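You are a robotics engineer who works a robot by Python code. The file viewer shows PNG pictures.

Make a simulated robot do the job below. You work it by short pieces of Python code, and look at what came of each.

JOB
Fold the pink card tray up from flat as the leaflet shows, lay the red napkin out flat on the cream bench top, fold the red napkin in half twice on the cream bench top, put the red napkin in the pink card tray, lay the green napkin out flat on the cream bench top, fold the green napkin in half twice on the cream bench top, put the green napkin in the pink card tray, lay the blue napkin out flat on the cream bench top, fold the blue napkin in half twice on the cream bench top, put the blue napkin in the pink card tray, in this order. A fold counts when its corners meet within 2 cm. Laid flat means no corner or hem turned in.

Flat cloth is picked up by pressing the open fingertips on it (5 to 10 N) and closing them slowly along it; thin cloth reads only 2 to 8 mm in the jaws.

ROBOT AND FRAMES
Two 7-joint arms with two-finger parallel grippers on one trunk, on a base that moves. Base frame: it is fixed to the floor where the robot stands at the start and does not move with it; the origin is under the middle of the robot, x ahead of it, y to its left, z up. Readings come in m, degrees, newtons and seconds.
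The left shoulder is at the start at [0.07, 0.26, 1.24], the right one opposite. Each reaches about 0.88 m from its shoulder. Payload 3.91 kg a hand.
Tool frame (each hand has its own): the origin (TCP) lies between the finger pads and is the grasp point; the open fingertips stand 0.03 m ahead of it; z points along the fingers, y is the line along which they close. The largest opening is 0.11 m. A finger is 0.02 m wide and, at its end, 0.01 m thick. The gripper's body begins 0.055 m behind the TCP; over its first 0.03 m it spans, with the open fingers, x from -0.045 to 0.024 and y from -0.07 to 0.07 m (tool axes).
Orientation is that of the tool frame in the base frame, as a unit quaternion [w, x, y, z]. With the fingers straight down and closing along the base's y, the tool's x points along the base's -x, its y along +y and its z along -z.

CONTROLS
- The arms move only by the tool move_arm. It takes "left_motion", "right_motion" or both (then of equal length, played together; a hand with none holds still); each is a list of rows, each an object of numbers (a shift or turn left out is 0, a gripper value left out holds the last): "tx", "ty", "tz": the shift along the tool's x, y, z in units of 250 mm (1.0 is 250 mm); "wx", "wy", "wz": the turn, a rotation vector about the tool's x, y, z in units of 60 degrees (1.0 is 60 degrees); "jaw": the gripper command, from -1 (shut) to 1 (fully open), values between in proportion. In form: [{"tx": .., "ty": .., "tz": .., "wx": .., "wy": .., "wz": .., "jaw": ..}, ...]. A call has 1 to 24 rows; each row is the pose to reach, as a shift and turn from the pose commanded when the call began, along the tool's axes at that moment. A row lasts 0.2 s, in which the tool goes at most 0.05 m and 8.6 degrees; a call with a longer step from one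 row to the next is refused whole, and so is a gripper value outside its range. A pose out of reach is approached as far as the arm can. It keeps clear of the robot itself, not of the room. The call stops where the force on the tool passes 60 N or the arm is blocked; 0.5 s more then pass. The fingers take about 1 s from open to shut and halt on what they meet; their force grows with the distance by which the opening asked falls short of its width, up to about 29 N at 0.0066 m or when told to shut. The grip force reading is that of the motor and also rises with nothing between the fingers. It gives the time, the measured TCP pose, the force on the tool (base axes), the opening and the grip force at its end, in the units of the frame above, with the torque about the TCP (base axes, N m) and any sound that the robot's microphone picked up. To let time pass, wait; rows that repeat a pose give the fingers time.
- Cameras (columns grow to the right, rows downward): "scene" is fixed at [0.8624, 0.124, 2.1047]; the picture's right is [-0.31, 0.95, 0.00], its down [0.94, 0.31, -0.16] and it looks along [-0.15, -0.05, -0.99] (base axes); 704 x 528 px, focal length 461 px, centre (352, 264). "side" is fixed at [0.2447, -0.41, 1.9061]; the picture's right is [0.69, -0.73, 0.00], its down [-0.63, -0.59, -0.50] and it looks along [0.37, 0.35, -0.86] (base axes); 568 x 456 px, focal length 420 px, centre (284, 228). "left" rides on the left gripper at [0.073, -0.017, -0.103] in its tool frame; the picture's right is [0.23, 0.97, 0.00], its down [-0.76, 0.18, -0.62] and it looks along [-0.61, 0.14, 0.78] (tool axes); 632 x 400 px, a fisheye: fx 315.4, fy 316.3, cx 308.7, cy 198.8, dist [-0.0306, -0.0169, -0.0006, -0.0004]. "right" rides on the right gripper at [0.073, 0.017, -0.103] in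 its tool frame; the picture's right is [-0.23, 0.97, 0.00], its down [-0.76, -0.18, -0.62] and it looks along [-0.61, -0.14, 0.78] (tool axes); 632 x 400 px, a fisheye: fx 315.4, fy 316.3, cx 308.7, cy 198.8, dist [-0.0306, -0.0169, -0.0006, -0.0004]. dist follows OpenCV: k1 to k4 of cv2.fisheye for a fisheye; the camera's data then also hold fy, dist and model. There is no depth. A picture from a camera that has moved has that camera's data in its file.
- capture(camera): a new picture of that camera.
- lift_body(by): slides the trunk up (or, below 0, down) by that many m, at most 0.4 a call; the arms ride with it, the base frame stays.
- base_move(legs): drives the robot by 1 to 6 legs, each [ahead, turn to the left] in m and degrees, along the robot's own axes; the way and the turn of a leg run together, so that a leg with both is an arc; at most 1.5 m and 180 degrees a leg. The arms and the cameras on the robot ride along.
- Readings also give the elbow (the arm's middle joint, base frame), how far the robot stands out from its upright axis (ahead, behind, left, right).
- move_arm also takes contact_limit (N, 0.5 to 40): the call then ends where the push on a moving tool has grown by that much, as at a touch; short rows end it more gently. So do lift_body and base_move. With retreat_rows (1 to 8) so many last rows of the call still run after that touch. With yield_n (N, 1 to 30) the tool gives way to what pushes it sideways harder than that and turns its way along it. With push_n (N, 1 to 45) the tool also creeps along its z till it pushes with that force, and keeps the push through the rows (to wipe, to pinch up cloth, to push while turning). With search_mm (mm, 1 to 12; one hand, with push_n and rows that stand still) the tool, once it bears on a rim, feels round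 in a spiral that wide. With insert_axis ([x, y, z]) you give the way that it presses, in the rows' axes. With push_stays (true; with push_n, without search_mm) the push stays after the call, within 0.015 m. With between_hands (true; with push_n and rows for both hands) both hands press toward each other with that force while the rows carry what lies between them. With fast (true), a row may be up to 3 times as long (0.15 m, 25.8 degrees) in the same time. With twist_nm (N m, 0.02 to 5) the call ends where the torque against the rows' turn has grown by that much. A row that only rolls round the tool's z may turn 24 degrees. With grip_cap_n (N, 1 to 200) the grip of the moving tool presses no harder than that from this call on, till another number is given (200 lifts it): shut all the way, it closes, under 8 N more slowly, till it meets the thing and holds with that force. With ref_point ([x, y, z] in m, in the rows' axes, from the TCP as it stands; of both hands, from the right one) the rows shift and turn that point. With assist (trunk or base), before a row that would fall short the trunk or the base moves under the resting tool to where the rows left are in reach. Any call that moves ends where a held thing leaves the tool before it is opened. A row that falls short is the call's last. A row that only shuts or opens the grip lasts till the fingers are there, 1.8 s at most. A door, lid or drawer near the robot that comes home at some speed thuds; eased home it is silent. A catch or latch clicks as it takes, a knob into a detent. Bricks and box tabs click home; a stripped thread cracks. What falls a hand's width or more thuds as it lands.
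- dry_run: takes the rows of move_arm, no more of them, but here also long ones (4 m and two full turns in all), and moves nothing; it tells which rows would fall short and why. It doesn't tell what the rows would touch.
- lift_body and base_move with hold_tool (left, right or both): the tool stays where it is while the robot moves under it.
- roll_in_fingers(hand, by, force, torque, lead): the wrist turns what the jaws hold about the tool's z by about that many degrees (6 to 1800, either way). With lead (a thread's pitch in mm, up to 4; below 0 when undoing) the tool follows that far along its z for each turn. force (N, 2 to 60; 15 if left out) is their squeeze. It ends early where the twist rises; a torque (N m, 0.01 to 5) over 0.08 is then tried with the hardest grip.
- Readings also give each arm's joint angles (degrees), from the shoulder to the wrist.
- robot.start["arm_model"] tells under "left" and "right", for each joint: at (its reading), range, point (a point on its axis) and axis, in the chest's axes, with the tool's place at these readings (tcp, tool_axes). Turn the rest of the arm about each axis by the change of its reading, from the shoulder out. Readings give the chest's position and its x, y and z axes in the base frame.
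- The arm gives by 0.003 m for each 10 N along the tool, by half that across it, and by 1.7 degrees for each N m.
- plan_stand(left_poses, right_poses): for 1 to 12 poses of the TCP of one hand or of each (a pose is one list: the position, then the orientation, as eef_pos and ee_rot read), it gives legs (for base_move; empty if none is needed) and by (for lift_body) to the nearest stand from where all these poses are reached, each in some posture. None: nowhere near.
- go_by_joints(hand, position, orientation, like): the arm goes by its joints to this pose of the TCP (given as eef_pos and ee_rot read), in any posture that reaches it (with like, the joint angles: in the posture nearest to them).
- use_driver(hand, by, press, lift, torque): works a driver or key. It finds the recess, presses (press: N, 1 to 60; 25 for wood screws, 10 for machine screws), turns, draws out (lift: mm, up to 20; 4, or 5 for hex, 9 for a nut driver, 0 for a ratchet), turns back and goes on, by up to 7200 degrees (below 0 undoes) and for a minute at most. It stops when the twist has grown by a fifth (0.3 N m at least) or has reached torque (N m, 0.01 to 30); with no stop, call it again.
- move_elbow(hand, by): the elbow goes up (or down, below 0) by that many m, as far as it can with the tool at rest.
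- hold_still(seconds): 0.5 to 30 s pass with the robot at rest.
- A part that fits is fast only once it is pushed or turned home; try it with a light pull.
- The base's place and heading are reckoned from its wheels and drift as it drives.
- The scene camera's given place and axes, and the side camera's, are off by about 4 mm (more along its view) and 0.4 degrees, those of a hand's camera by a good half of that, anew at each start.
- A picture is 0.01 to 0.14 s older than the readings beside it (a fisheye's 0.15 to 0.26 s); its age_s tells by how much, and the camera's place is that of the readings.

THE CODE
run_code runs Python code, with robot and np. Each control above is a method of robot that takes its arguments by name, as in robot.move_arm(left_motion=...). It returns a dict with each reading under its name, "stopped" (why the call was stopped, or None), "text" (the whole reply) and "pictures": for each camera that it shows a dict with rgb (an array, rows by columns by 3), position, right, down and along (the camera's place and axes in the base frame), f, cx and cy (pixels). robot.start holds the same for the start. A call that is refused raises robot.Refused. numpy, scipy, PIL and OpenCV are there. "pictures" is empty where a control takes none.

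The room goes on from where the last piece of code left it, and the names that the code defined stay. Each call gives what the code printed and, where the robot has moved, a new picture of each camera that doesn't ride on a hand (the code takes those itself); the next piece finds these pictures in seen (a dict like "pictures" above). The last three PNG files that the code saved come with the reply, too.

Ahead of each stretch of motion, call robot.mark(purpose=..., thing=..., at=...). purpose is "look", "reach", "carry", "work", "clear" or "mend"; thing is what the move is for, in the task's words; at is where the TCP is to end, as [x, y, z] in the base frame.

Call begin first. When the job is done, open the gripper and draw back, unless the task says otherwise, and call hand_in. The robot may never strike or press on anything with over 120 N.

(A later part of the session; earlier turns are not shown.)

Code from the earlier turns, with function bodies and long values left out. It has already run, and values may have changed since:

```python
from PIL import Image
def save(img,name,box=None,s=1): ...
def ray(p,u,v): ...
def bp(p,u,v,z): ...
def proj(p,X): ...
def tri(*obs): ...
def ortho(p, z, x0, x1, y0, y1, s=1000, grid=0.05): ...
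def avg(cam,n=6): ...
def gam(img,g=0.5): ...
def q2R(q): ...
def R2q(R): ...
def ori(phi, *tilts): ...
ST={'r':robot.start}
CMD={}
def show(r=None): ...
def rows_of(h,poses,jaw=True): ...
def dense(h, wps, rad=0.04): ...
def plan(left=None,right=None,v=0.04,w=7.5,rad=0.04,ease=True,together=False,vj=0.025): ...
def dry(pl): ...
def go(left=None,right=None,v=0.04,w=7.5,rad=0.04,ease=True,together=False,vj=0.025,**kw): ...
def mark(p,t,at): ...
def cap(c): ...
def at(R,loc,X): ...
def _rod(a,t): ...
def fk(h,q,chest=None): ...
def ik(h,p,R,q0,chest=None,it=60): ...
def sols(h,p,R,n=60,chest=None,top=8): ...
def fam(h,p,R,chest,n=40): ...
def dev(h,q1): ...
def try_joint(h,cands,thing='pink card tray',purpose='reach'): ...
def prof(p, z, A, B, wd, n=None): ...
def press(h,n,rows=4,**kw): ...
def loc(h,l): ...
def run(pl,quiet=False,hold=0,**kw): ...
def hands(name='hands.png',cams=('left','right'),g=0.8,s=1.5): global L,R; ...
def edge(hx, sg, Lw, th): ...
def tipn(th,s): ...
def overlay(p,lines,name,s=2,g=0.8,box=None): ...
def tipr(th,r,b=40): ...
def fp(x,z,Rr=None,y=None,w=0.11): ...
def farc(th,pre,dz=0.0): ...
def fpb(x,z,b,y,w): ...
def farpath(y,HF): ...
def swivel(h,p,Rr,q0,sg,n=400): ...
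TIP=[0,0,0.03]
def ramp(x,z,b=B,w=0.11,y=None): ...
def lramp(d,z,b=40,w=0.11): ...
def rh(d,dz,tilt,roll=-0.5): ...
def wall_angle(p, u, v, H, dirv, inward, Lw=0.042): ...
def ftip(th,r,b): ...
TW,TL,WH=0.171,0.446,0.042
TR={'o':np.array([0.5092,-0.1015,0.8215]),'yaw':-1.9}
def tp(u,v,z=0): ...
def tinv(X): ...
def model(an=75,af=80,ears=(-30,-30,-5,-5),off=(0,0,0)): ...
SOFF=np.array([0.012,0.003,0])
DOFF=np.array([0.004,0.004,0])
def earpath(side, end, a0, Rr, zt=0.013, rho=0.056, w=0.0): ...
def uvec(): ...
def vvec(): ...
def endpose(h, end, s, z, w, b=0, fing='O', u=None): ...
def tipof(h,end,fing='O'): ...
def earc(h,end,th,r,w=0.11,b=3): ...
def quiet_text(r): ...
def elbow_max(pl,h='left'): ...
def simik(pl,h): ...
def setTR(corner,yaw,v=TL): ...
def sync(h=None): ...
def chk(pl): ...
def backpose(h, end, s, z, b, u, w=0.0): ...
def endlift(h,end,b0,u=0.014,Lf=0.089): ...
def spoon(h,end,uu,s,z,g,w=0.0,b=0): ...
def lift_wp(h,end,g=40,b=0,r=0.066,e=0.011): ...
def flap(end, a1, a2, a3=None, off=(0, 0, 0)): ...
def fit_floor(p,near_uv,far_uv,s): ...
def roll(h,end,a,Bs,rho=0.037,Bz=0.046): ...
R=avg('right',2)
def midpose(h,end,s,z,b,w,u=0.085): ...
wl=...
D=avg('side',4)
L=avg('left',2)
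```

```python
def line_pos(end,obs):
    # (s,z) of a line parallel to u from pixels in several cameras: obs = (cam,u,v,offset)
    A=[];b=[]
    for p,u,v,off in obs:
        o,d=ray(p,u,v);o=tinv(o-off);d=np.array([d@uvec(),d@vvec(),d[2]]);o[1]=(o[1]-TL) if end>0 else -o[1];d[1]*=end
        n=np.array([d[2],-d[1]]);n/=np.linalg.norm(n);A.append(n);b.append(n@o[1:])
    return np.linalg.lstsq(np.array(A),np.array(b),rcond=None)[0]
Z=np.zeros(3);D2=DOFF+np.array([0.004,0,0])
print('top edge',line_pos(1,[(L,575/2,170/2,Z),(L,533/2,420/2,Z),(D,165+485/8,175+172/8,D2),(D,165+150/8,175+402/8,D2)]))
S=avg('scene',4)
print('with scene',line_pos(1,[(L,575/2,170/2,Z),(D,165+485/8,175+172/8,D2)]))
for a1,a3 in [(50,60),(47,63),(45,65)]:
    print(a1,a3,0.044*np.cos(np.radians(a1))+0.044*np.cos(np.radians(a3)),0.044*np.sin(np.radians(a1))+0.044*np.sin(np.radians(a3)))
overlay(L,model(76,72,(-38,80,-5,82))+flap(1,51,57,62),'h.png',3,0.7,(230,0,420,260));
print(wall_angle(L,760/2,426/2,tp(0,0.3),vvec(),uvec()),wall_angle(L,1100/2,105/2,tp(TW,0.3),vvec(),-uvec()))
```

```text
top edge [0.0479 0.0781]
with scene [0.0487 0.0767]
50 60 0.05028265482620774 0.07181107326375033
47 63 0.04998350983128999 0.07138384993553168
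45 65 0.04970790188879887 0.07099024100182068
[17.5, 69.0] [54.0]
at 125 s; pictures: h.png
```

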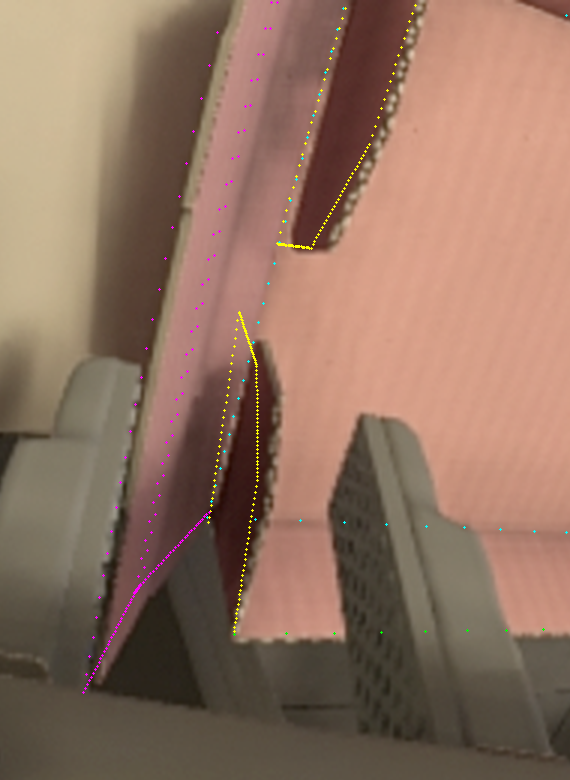

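```python
R=avg('right',2)
Image.fromarray(np.vstack([np.array(overlay(R,model(72,72,(-38,80,-5,82)),None)),np.array(overlay(S,model(72,72,(-38,80,-5,82),SOFF)+flap(1,52,57,63,SOFF),None,4,1,(170,110,486,310)))])).save('h.png')
def grip_at(h,end,a1,a3,w,d=0.007):
    # fingertips d beyond the strip on the inner wall, fingers along the inner wall
    f=lambda a: np.array([np.cos(np.radians(a)),np.sin(np.radians(a))])
    P_=0.044*f(a1)+0.004*f((a1+a3)/2)+d*f(a3)+[0,-0.001]
    return midpose(h,end,P_[0],P_[1],90-a3,w)
for tl in [105,115]:
    wl=[midpose('left',1,0.054,0.086,25,0.03),grip_at('left',1,52,65,0.02),grip_at('left',1,40,80,0),grip_at('left',1,25,95,0),grip_at('left',1,10,tl,0)]
    chk(plan(left=wl,v=0.01,w=4,rad=0.004))
```

```text
left elbow y max 0.55 (worst case 0.59) [  60.   -5. -118.   86.  -80.  -27.    6.]
dry(19): every row is in reach
left elbow y max 0.55 (worst case 0.59) [  61.  -15. -125.   75.  -84.  -19.    9.]
dry(22): every row is in reach
at 125 s; pictures: scene, side, h.png
```

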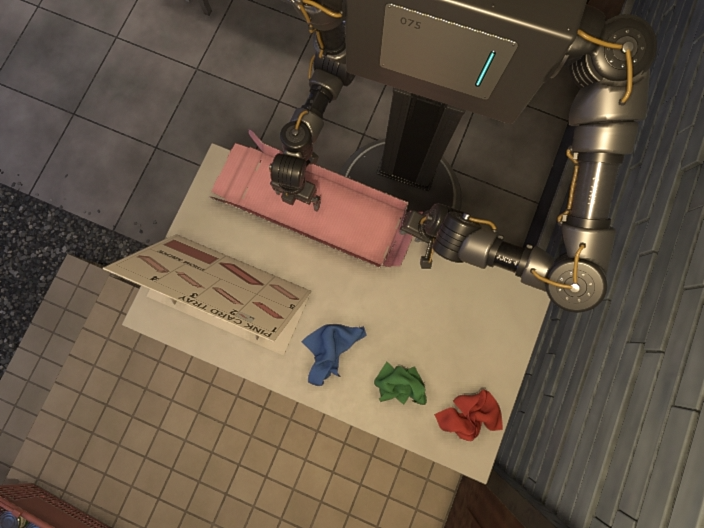

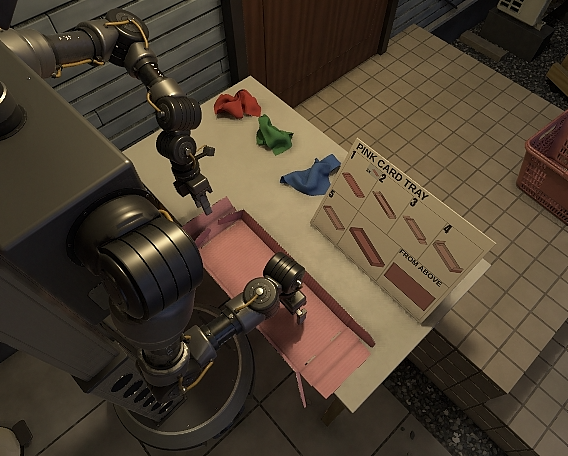

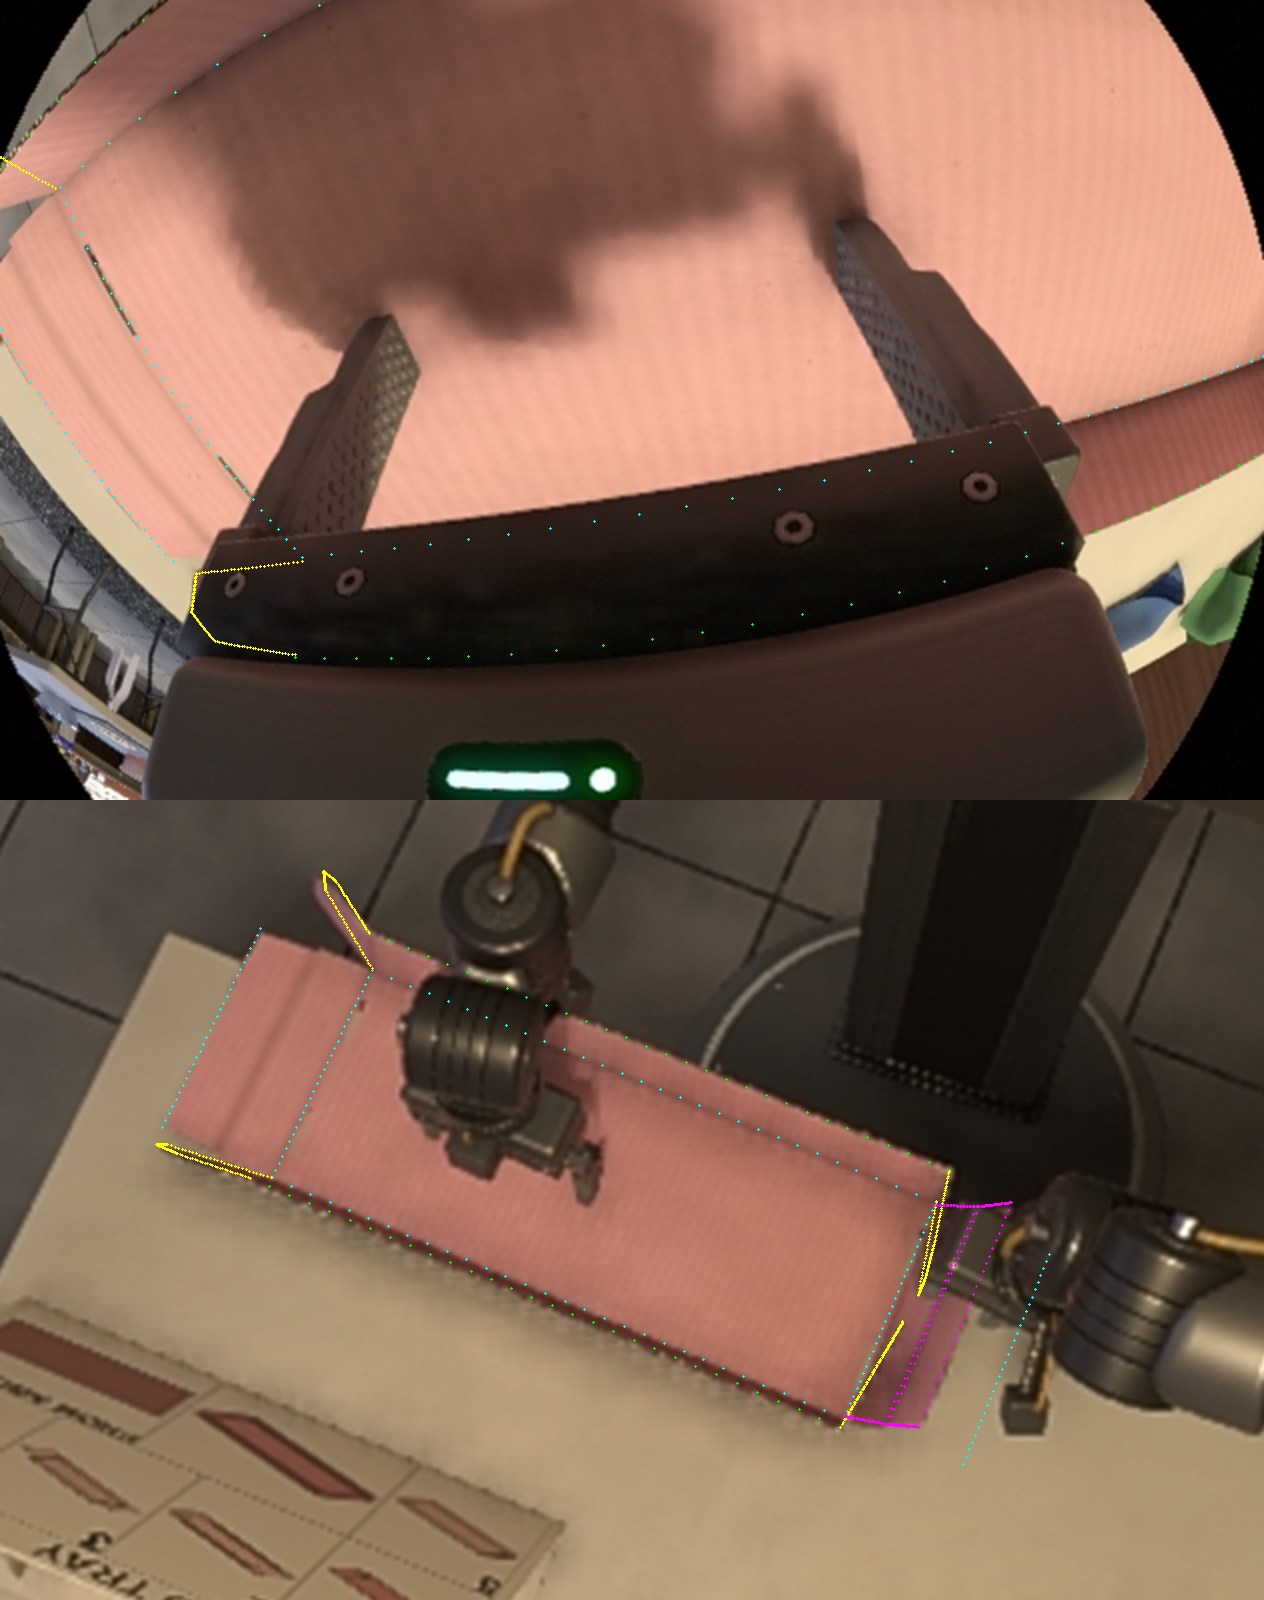

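```python
sync('left')
wl=[midpose('left',1,0.052,0.084,25,0.032),grip_at('left',1,52,65,0.022)]
mark('reach','pink card tray',wl[-1][0]);go(left=wl,v=0.012,w=5,rad=0.006,quiet=True)
def jaw(h,w,**kw):
    hs=[h] if isinstance(h,str) else h
    r=robot.move_arm(**{k+'_motion':[{'jaw':float(np.clip(w/0.055-1,-1,1))}] for k in hs},**kw);ST['r']=r
    for k in hs: CMD[k][2]=w
    ex=quiet_text(r)
    if ex: print('  >>',' | '.join(ex))
    return r
jaw('left',0,grip_cap_n=10);show()
if 0.0005<ST['r']['left_width']<0.005 or True:
    wl=[grip_at('left',1,40,80,0),grip_at('left',1,25,96,0),grip_at('left',1,10,112,0)]
    mark('work','pink card tray',wl[-1][0]);go(left=wl,v=0.008,w=4,rad=0.004,hold=1)
D=avg('side',4);L=avg('left',2)
overlay(D,model(72,72,(-38,80,-5,82),DOFF)+flap(1,10,60,112,DOFF),'tray2.png',8,0.8,(165,175,285,275));
overlay(L,model(72,72,(-38,80,-5,82))+flap(1,10,60,112),'h.png');
```

```text
t 129.2 stopped None {}
left [0.5521 0.189  0.8932] z [-0.035 -0.424 -0.905] phi -5.1 F [-1.5, -0.7, 0.3] w 0.0014 g 22.8 
    q [56.1, 27.4, -109.1, 107.1, -36.8, -27.5, -33.4] el [0.5879, 0.5218, 1.2174]
right [ 0.5259 -0.1488  0.8508] z [ 0.026 -0.001 -1.   ] phi 174.0 F [2.9, 1.4, 22.1] w 0.1099 g 0.1 
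    q [-16.0, -2.4, 5.8, 110.4, -11.7, -92.9, 10.4] el [0.2146, -0.1253, 1.0485]
t 132.6 stopped None {}
left [0.5516 0.1778 0.8672] z [ 0.028  0.387 -0.921] phi -4.9 F [-1.9, 4.6, 3.8] w 0.0018 g 9.4 
    q [62.3, -13.8, -126.0, 79.2, -81.2, -18.7, 9.8] el [0.605, 0.2602, 1.2317]
right [ 0.5258 -0.1489  0.8508] z [ 0.026 -0.003 -1.   ] phi 174.0 F [3.3, 0.2, 22.3] w 0.1099 g 0.0 
    q [-16.0, -2.5, 6.0, 110.6, -11.8, -93.0, 10.2] el [0.2138, -0.1251, 1.0469]
at 133 s; pictures: scene, side, tray2.png, h.png
```

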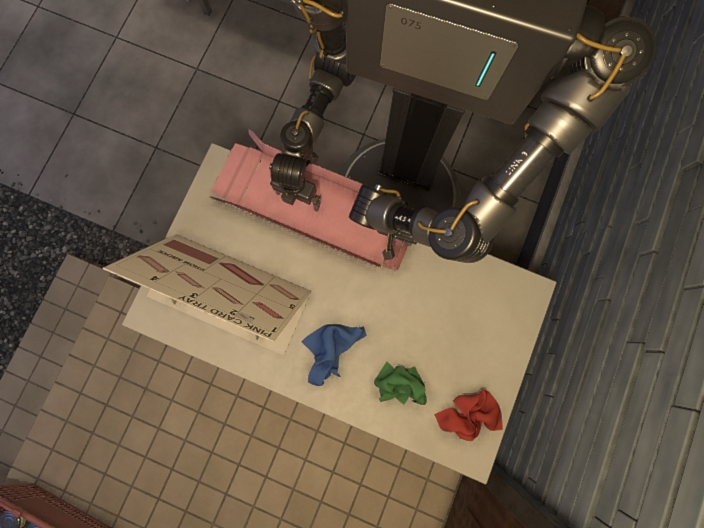

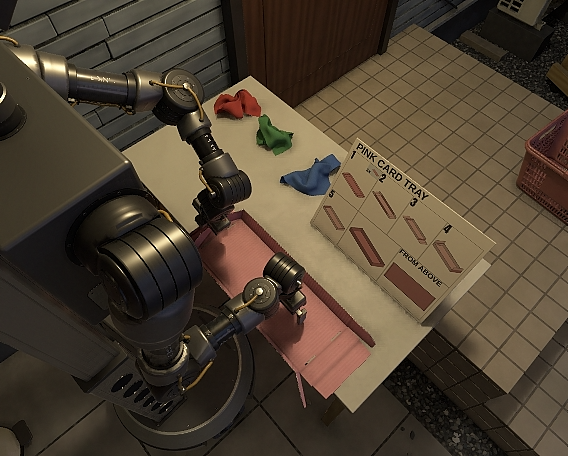

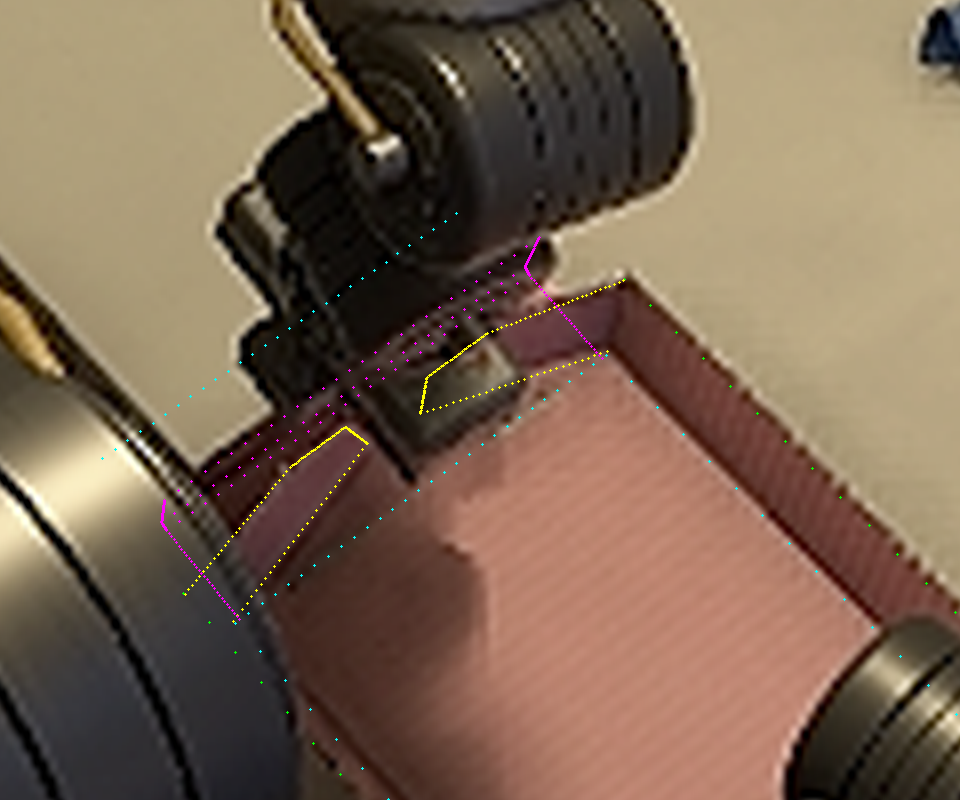

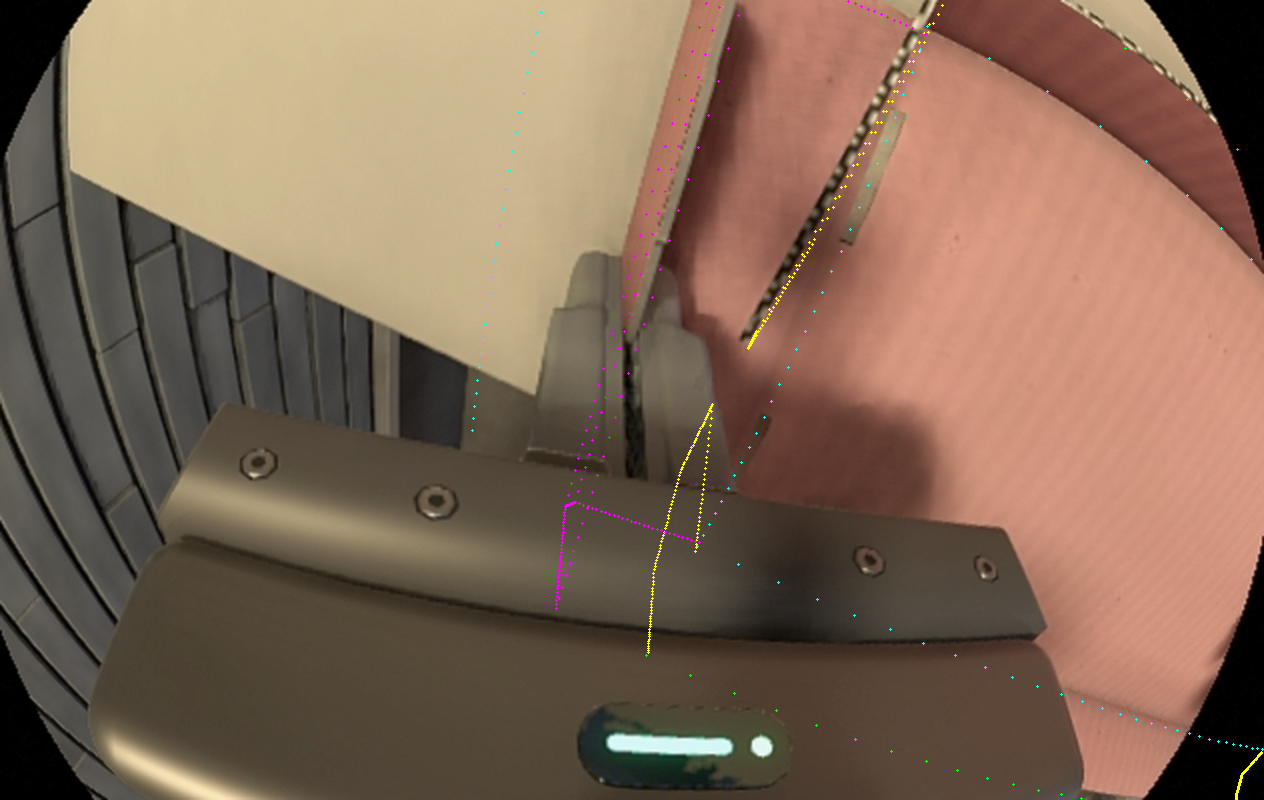

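```python
wl=[grip_at('left',1,28,102,0),grip_at('left',1,45,92,0)]
mark('work','pink card tray',wl[-1][0]);go(left=wl,v=0.01,w=5,rad=0.004,quiet=True)
jaw('left',0.02,grip_cap_n=200)
wl=[midpose('left',1,0.034,0.088,0,0.02),midpose('left',1,0.056,0.09,0,0.012)]
mark('reach','pink card tray',wl[-1][0]);go(left=wl,v=0.018,w=5,rad=0.008)
D=avg('side',4);L=avg('left',2)
overlay(D,model(72,72,(-38,80,-5,82),DOFF)+flap(1,45,70,95,DOFF),'tray2.png',8,0.8,(165,175,285,275));
overlay(L,model(72,72,(-38,80,-5,82))+flap(1,45,70,95),'h.png');
```

```text
t 136.8 stopped None {}
left [0.5527 0.1993 0.9421] z [ 0.004  0.006 -1.   ] phi -5.2 F [-1.1, 0.2, 0.7] w 0.0117 g 0.0 
    q [72.3, 7.0, -118.0, 111.6, -68.4, -27.3, 9.7] el [0.655, 0.3914, 1.2915]
right [ 0.5258 -0.149   0.8508] z [ 0.024 -0.003 -1.   ] phi 174.0 F [1.8, 0.9, 23.1] w 0.1099 g 0.0 
    q [-16.0, -2.4, 5.9, 110.4, -11.8, -92.9, 10.3] el [0.2118, -0.1264, 1.0495]
at 137 s; pictures: scene, side, tray2.png, h.png
```

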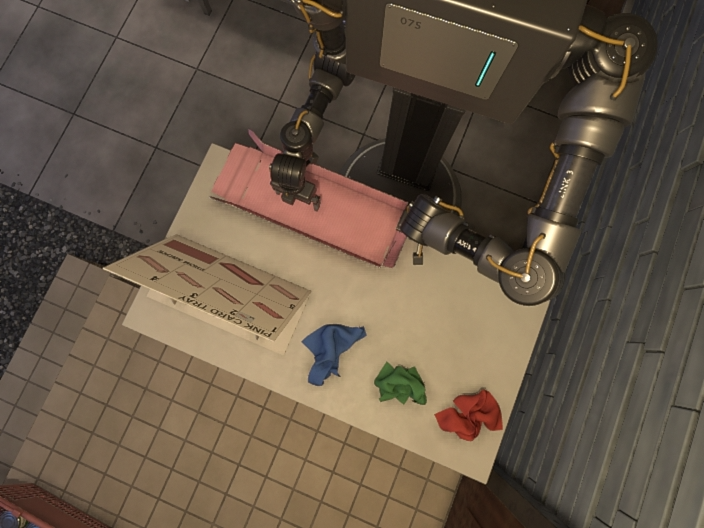

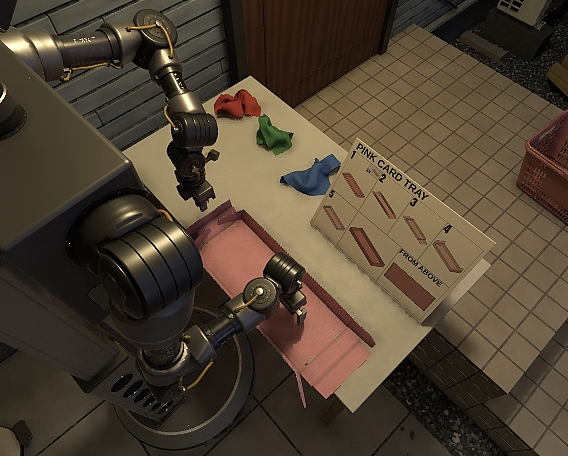

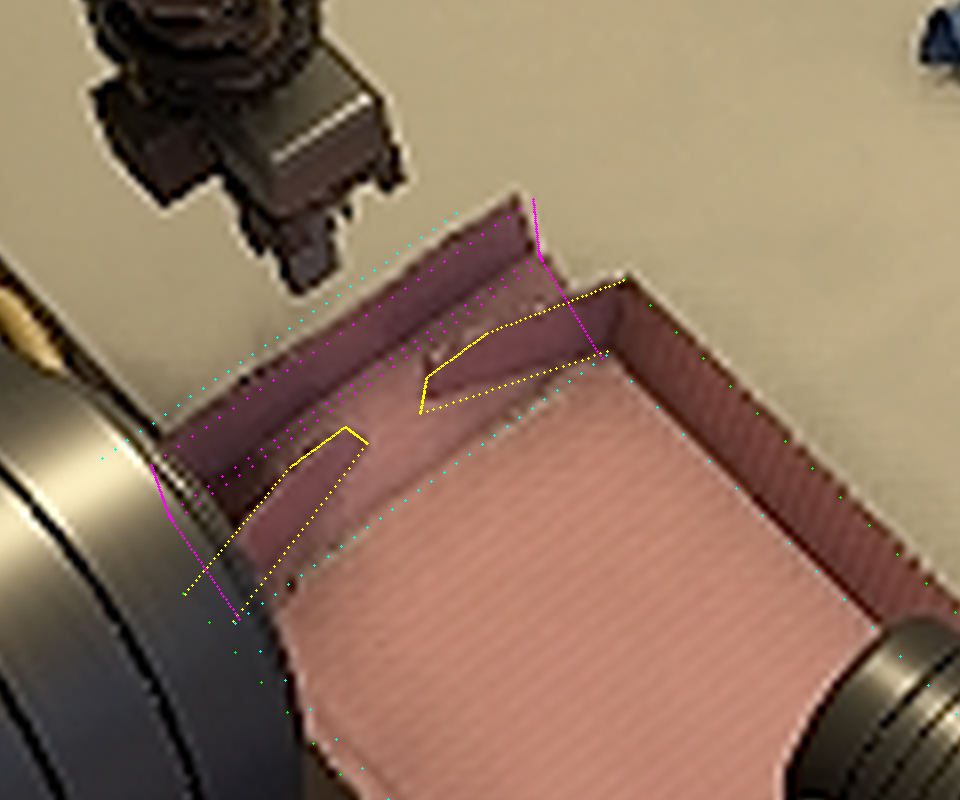

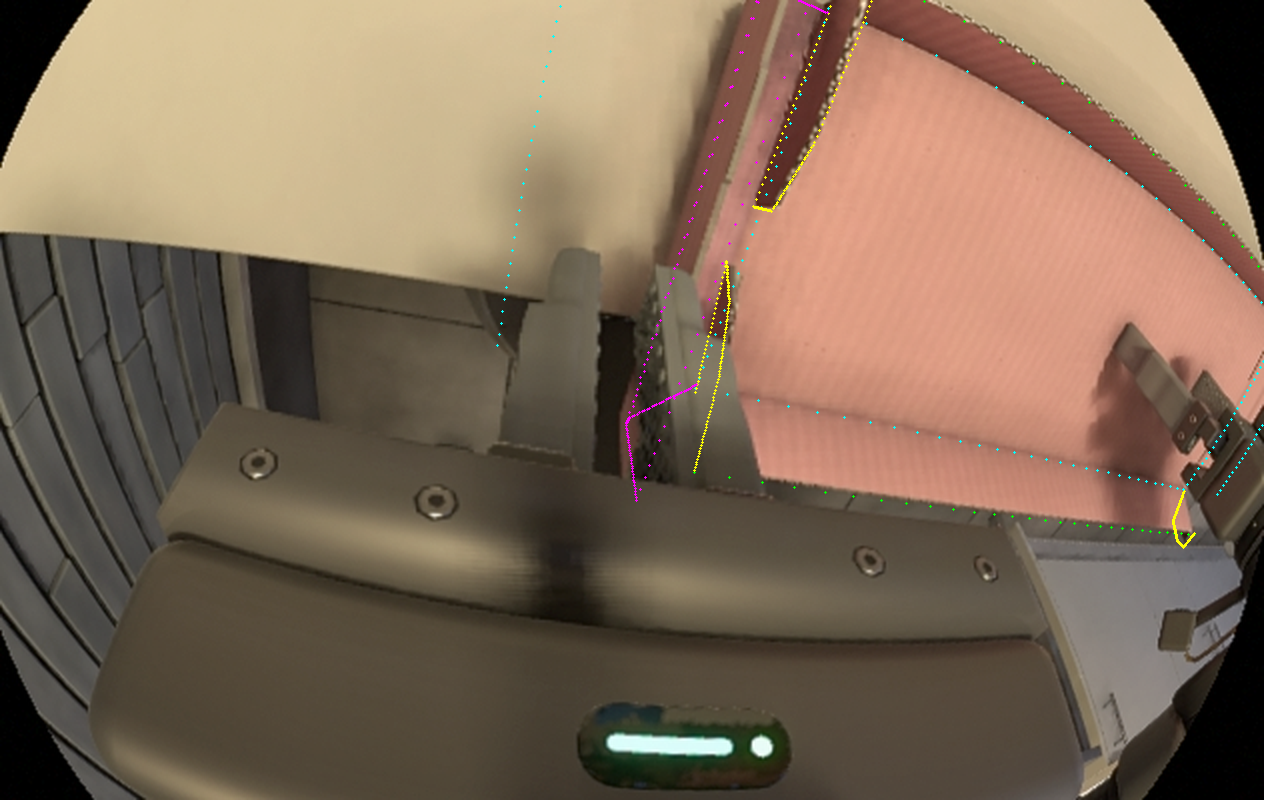

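```python
def cfg(a1,a3,rho):
    f=lambda a: np.array([np.cos(np.radians(a)),np.sin(np.radians(a))])
    Bm=0.044*f(a1)+0.002*f((a1+a3)/2)+[0,-0.001]
    return Bm+rho*f(a3)+0.001*f(a3-90)
def rollp(h,end,a1,a3,w,rho=0.037):
    c=cfg(a1,a3,rho); return backpose(h,end,c[0],c[1],0,0.085,w)
sync('left')
wl=[backpose('left',1,0.041,0.07,0,0.085,0.02),rollp('left',1,43,89,0.025),rollp('left',1,58,112,0.03),rollp('left',1,68,130,0.033),rollp('left',1,74,150,0.036),rollp('left',1,78,170,0.036),rollp('left',1,80,178,0.036)]
mark('work','pink card tray',wl[-1][0]);go(left=wl,v=0.009,w=5,rad=0.004,hold=2)
print(ST['r']['left_mean force'],tipof('left',1,'I'),tipof('left',1,'O'))
D=avg('side',4);L=avg('left',2)
overlay(D,model(80,80,(-38,90,-5,90),DOFF)+flap(1,80,130,178,DOFF),'tray2.png',8,0.8,(165,175,285,275));
overlay(L,model(80,80,(-38,90,-5,90))+flap(1,80,130,178),'h.png');
```

```text
t 139.9 stopped None {}
left [0.548  0.1393 0.8979] z [-0.    -0.006 -1.   ] phi -5.2 F [1.2, -1.0, 4.1] w 0.0365 g 0.0 
    q [66.9, -1.2, -118.9, 98.2, -64.6, -26.8, 4.9] el [0.6384, 0.3375, 1.2611]
right [ 0.5257 -0.149   0.8508] z [ 0.026 -0.003 -1.   ] phi 174.3 F [0.8, 1.9, 23.2] w 0.1099 g 0.0 
    q [-16.0, -2.4, 5.9, 110.5, -11.8, -93.0, 10.3] el [0.2142, -0.1273, 1.0493]
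[0.93, -1.07, 3.52] [ 0.0853 -0.0235  0.0465] [0.0853 0.013  0.0463]
at 140 s; pictures: scene, side, tray2.png, h.png
```

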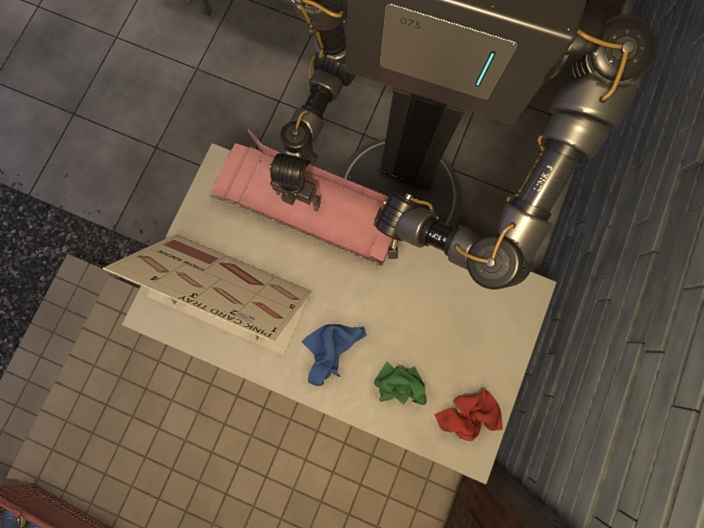

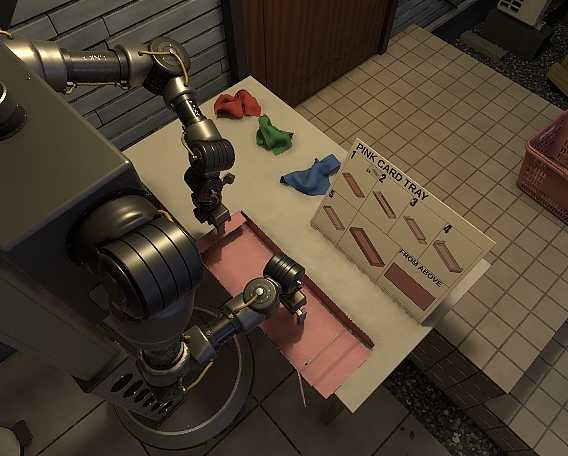

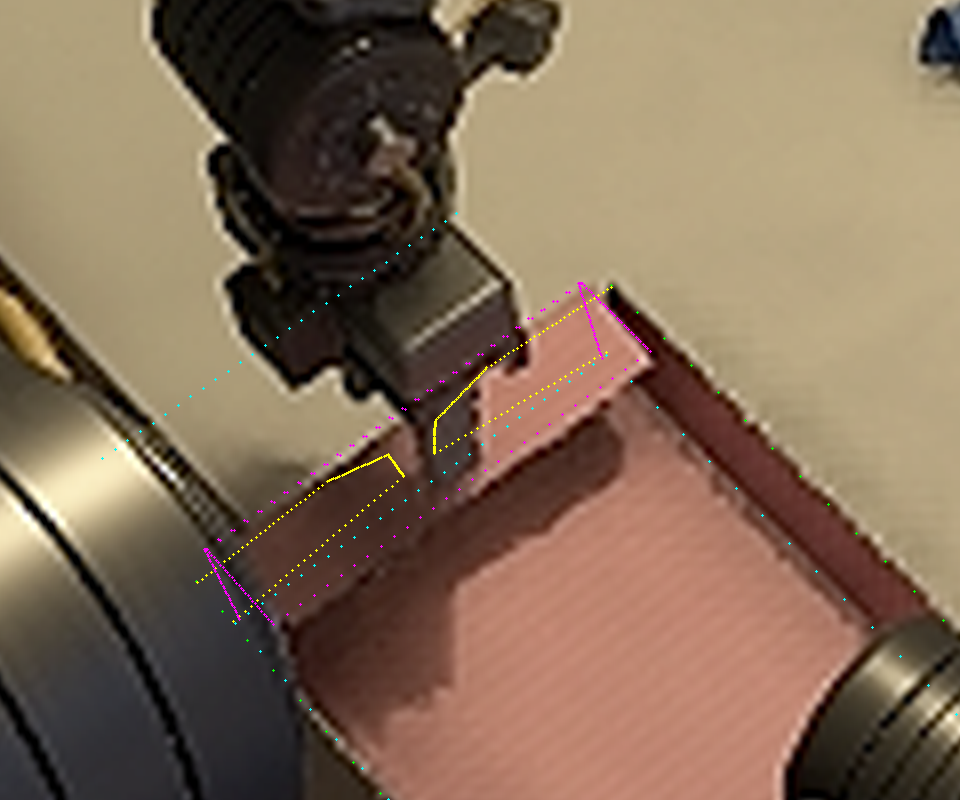

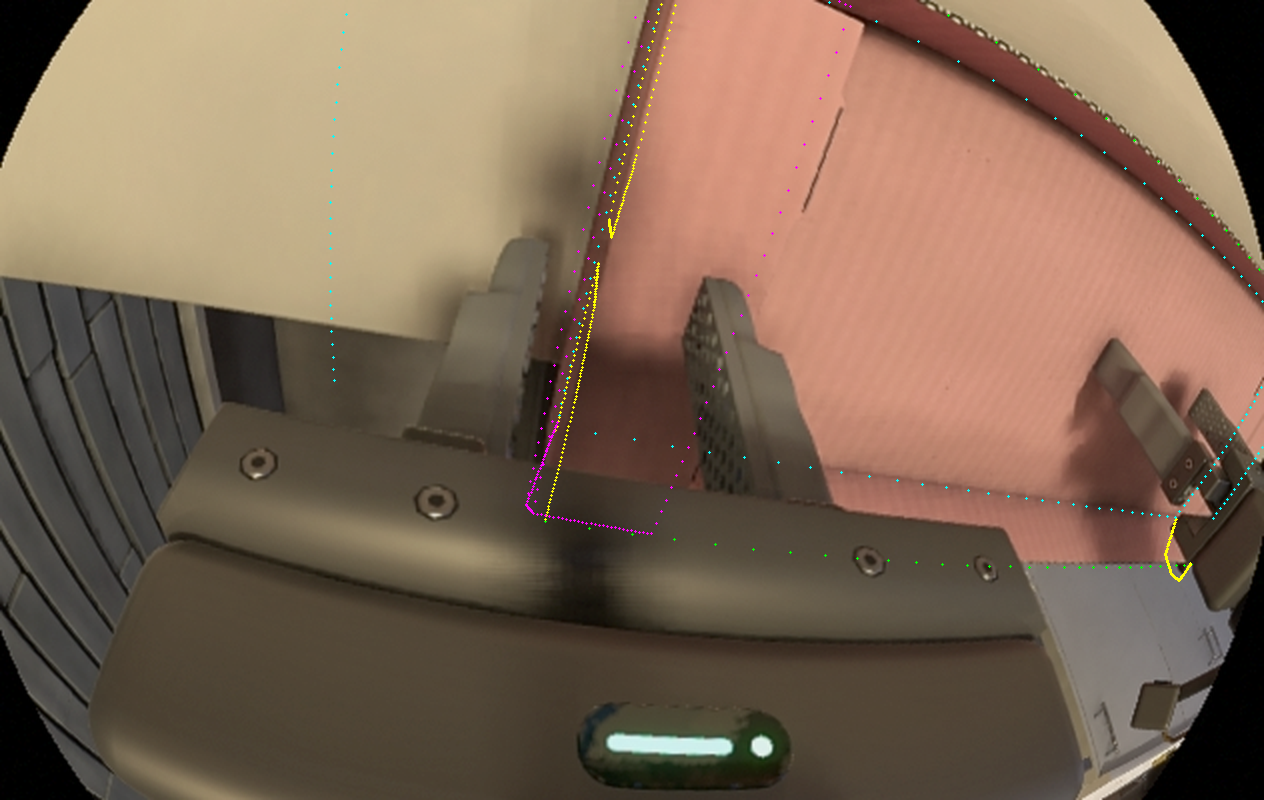

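```python
def pair(h,end,sI,sO,z): return midpose(h,end,(sI+sO)/2,z,0,sO-sI)
wl=[pair('left',1,-0.0215,0.010,0.034),pair('left',1,-0.0155,0.008,0.0245)]
mark('work','pink card tray',wl[-1][0]);go(left=wl,v=0.005,vj=0.003,rad=0.004,hold=2)
print(ST['r']['left_mean force'],tipof('left',1,'I'),tipof('left',1,'O'))
D=avg('side',4);L=avg('left',2)
overlay(D,model(85,85,(-38,90,-5,90),DOFF)+flap(1,86,150,228,DOFF),'tray2.png',8,0.8,(165,175,285,275));
overlay(L,model(85,85,(-38,90,-5,90))+flap(1,86,150,228),'h.png');
```

```text
t 142.2 stopped None {}
left [0.5475 0.1383 0.8759] z [-0.006 -0.006 -1.   ] phi -5.2 F [-0.1, -3.1, 2.0] w 0.0243 g 1.2 
    q [64.4, -1.5, -120.1, 94.0, -62.0, -27.1, 1.2] el [0.6295, 0.339, 1.2415]
right [ 0.5256 -0.149   0.8508] z [ 0.026 -0.003 -1.   ] phi 174.3 F [3.0, 2.1, 23.1] w 0.1099 g 0.0 
    q [-16.1, -2.4, 5.7, 110.5, -11.8, -93.0, 10.5] el [0.214, -0.1253, 1.0486]
[-0.17, -3.19, 2.42] [ 0.0847 -0.0184  0.0245] [0.0847 0.0059 0.0243]
at 142 s; pictures: scene, side, tray2.png, h.png
```

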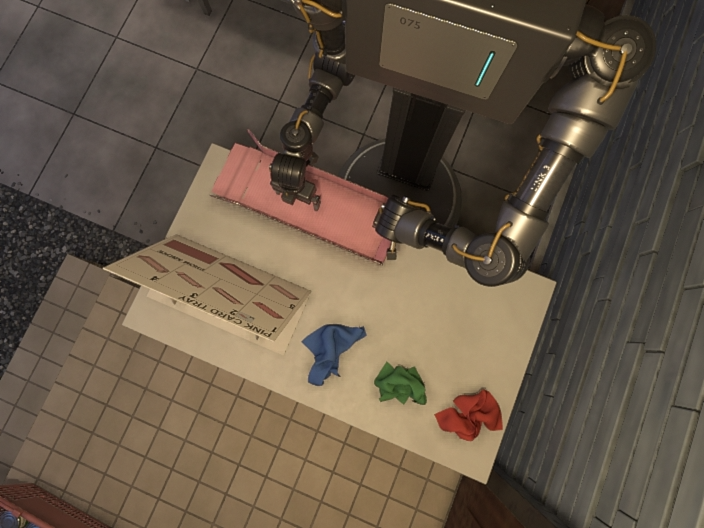

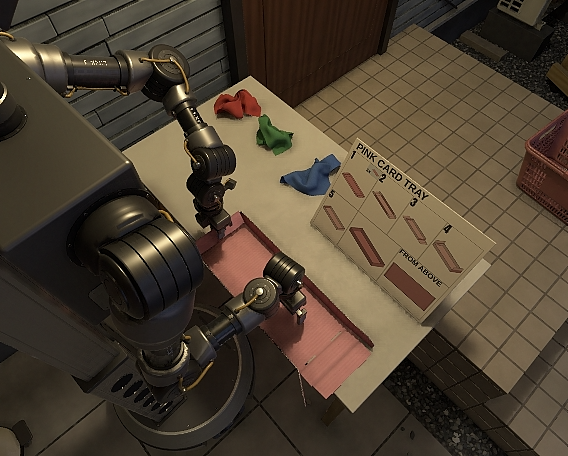

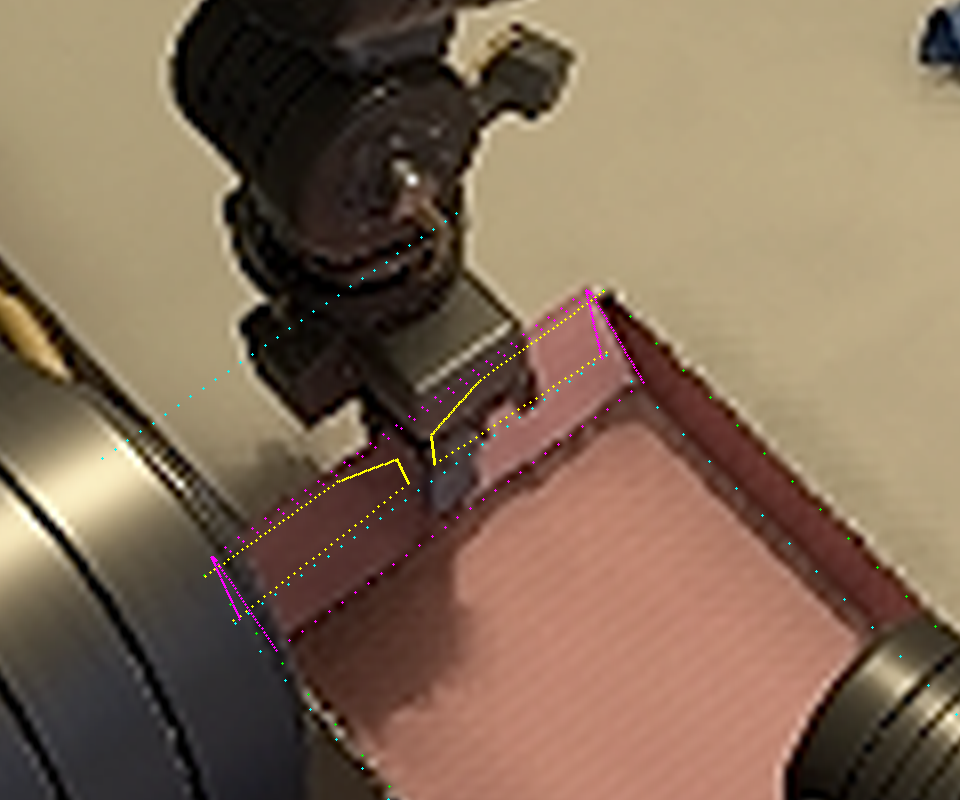

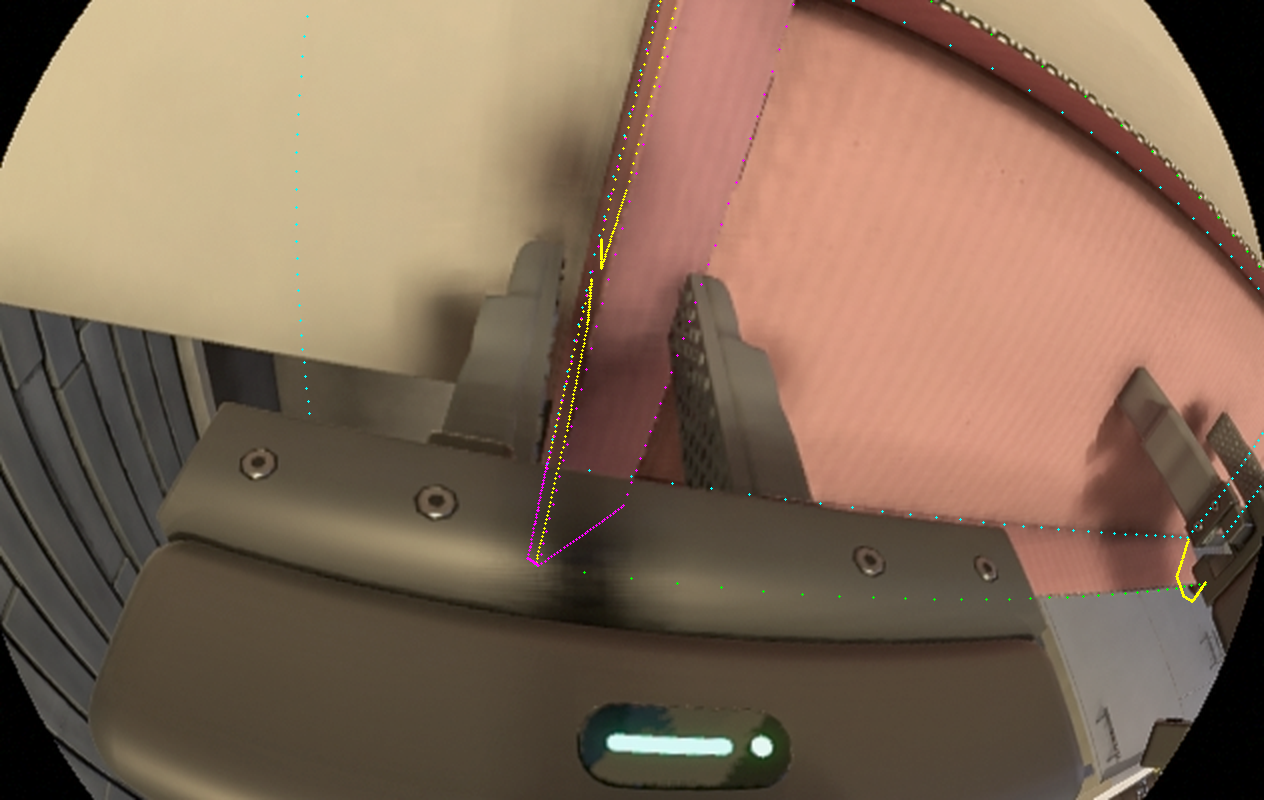

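```python
wl=[pair('left',1,-0.009,0.006,0.019),pair('left',1,-0.0055,0.0035,0.017)]
mark('work','pink card tray',wl[-1][0]);go(left=wl,v=0.003,vj=0.002,rad=0.003,hold=3)
print(ST['r']['left_mean force'],tipof('left',1,'I'),tipof('left',1,'O'))
D=avg('side',4);L=avg('left',2)
overlay(D,model(90,90,(-38,90,-5,90),DOFF)+flap(1,90,180,270,DOFF),'tray2.png',8,0.8,(165,175,285,275));
overlay(L,model(90,90,(-38,90,-5,90))+flap(1,90,180,270),'h.png');
```

```text
t 145.2 stopped None {}
left [0.5483 0.1424 0.8686] z [-0.01  -0.002 -1.   ] phi -5.3 F [-2.1, -0.2, 4.0] w 0.0097 g 3.2 
    q [63.8, -1.2, -120.5, 92.9, -61.3, -27.0, -0.1] el [0.6289, 0.3399, 1.2379]
right [ 0.5256 -0.149   0.8508] z [ 0.026 -0.001 -1.   ] phi 174.3 F [2.7, 0.8, 23.3] w 0.1099 g 0.0 
    q [-16.1, -2.4, 5.8, 110.5, -11.8, -92.9, 10.4] el [0.214, -0.1253, 1.0486]
[-1.25, 0.16, 3.7] [ 0.085  -0.0069  0.0171] [0.085  0.0028 0.0171]
at 145 s; pictures: scene, side, tray2.png, h.png
```

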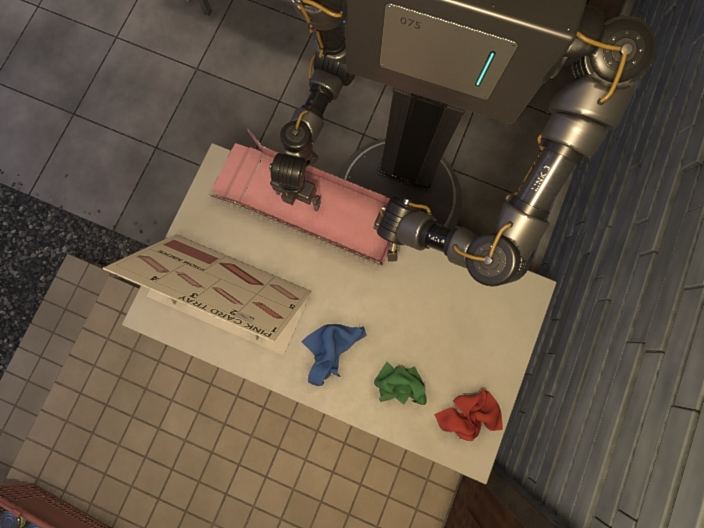

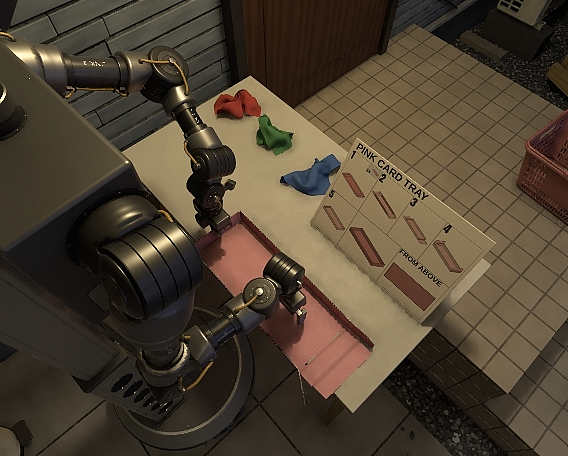

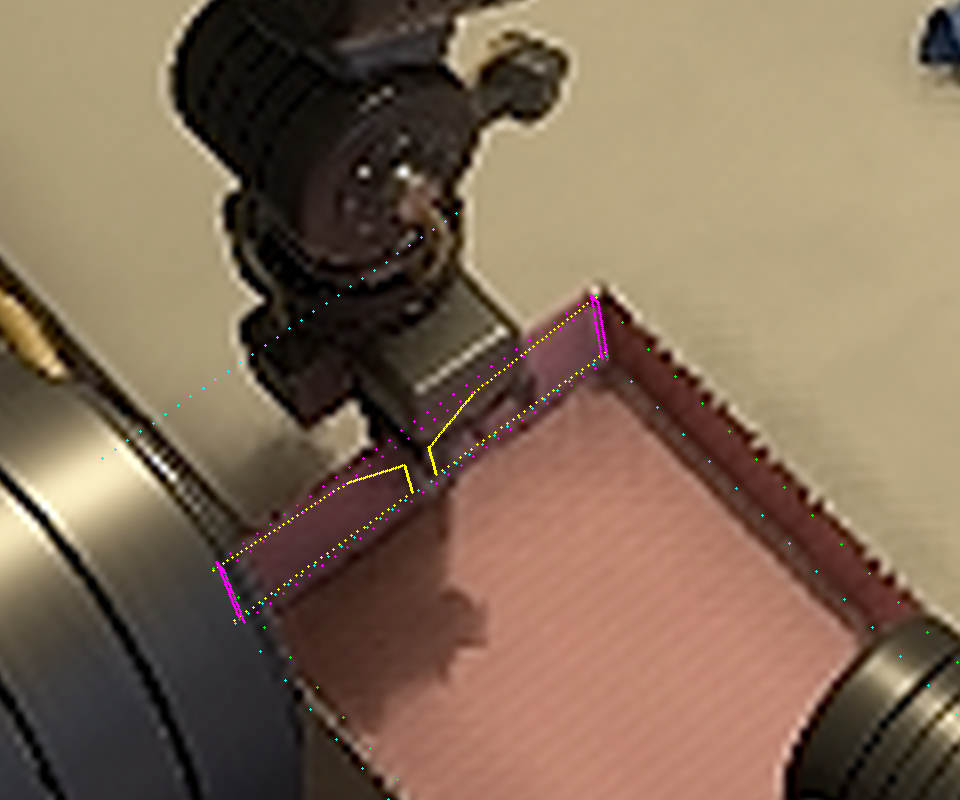

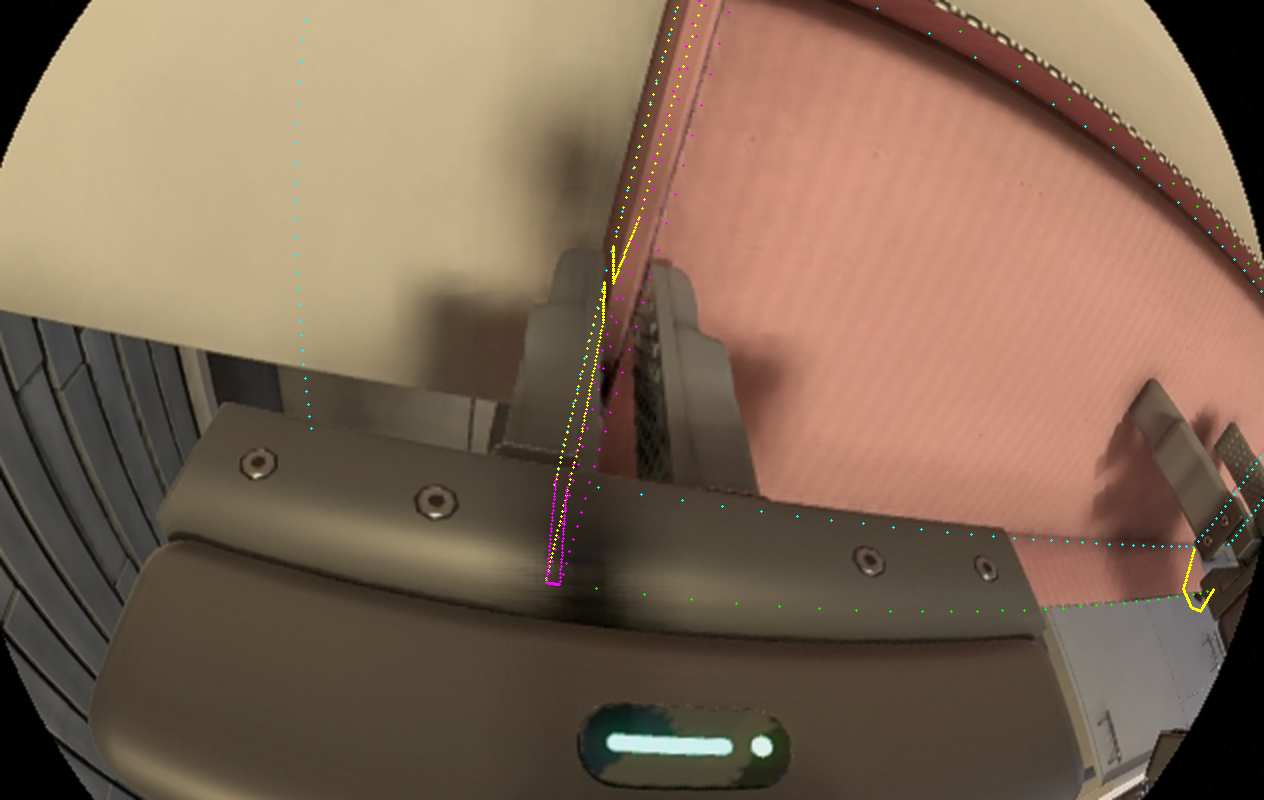

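```python
mark('work','pink card tray',CMD['left'][0])
jaw('left',0.0);show()
print(ST['r']['text'][-400:])
```

```text
t 146.2 stopped None {}
left [0.5485 0.1442 0.8679] z [-0.006  0.    -1.   ] phi -5.2 F [-0.3, 0.4, 0.9] w 0.0054 g 26.6 
    q [63.8, -1.1, -120.7, 93.0, -61.3, -27.4, 0.0] el [0.6256, 0.3401, 1.2409]
right [ 0.5256 -0.149   0.8508] z [ 0.026 -0.001 -1.   ] phi 174.3 F [1.6, 0.0, 22.5] w 0.1099 g 0.2 
    q [-16.1, -2.4, 5.9, 110.5, -11.8, -93.0, 10.3] el [0.214, -0.1253, 1.0486]
ight_elbow: [0.214, -0.1253, 1.0486]
left joints allow a turn about the tool's z of: [180.0, -180.0]
trunk travel left (down, up): [-0.931, 0.009]
robot x, y, heading: [0.2231, 0.1197, -1.0]
stands out: [0.476, 0.284, 0.328, 0.335]
chest position: [0.2211, 0.1215, 1.4211]
chest axes: [[0.9999, -0.0168, 0.0008], [0.0168, 0.9999, -0.0012], [-0.0008, 0.0013, 1.0]]
stops so far: 2, the hardest at 84 N
at 146 s; pictures: scene, side
```

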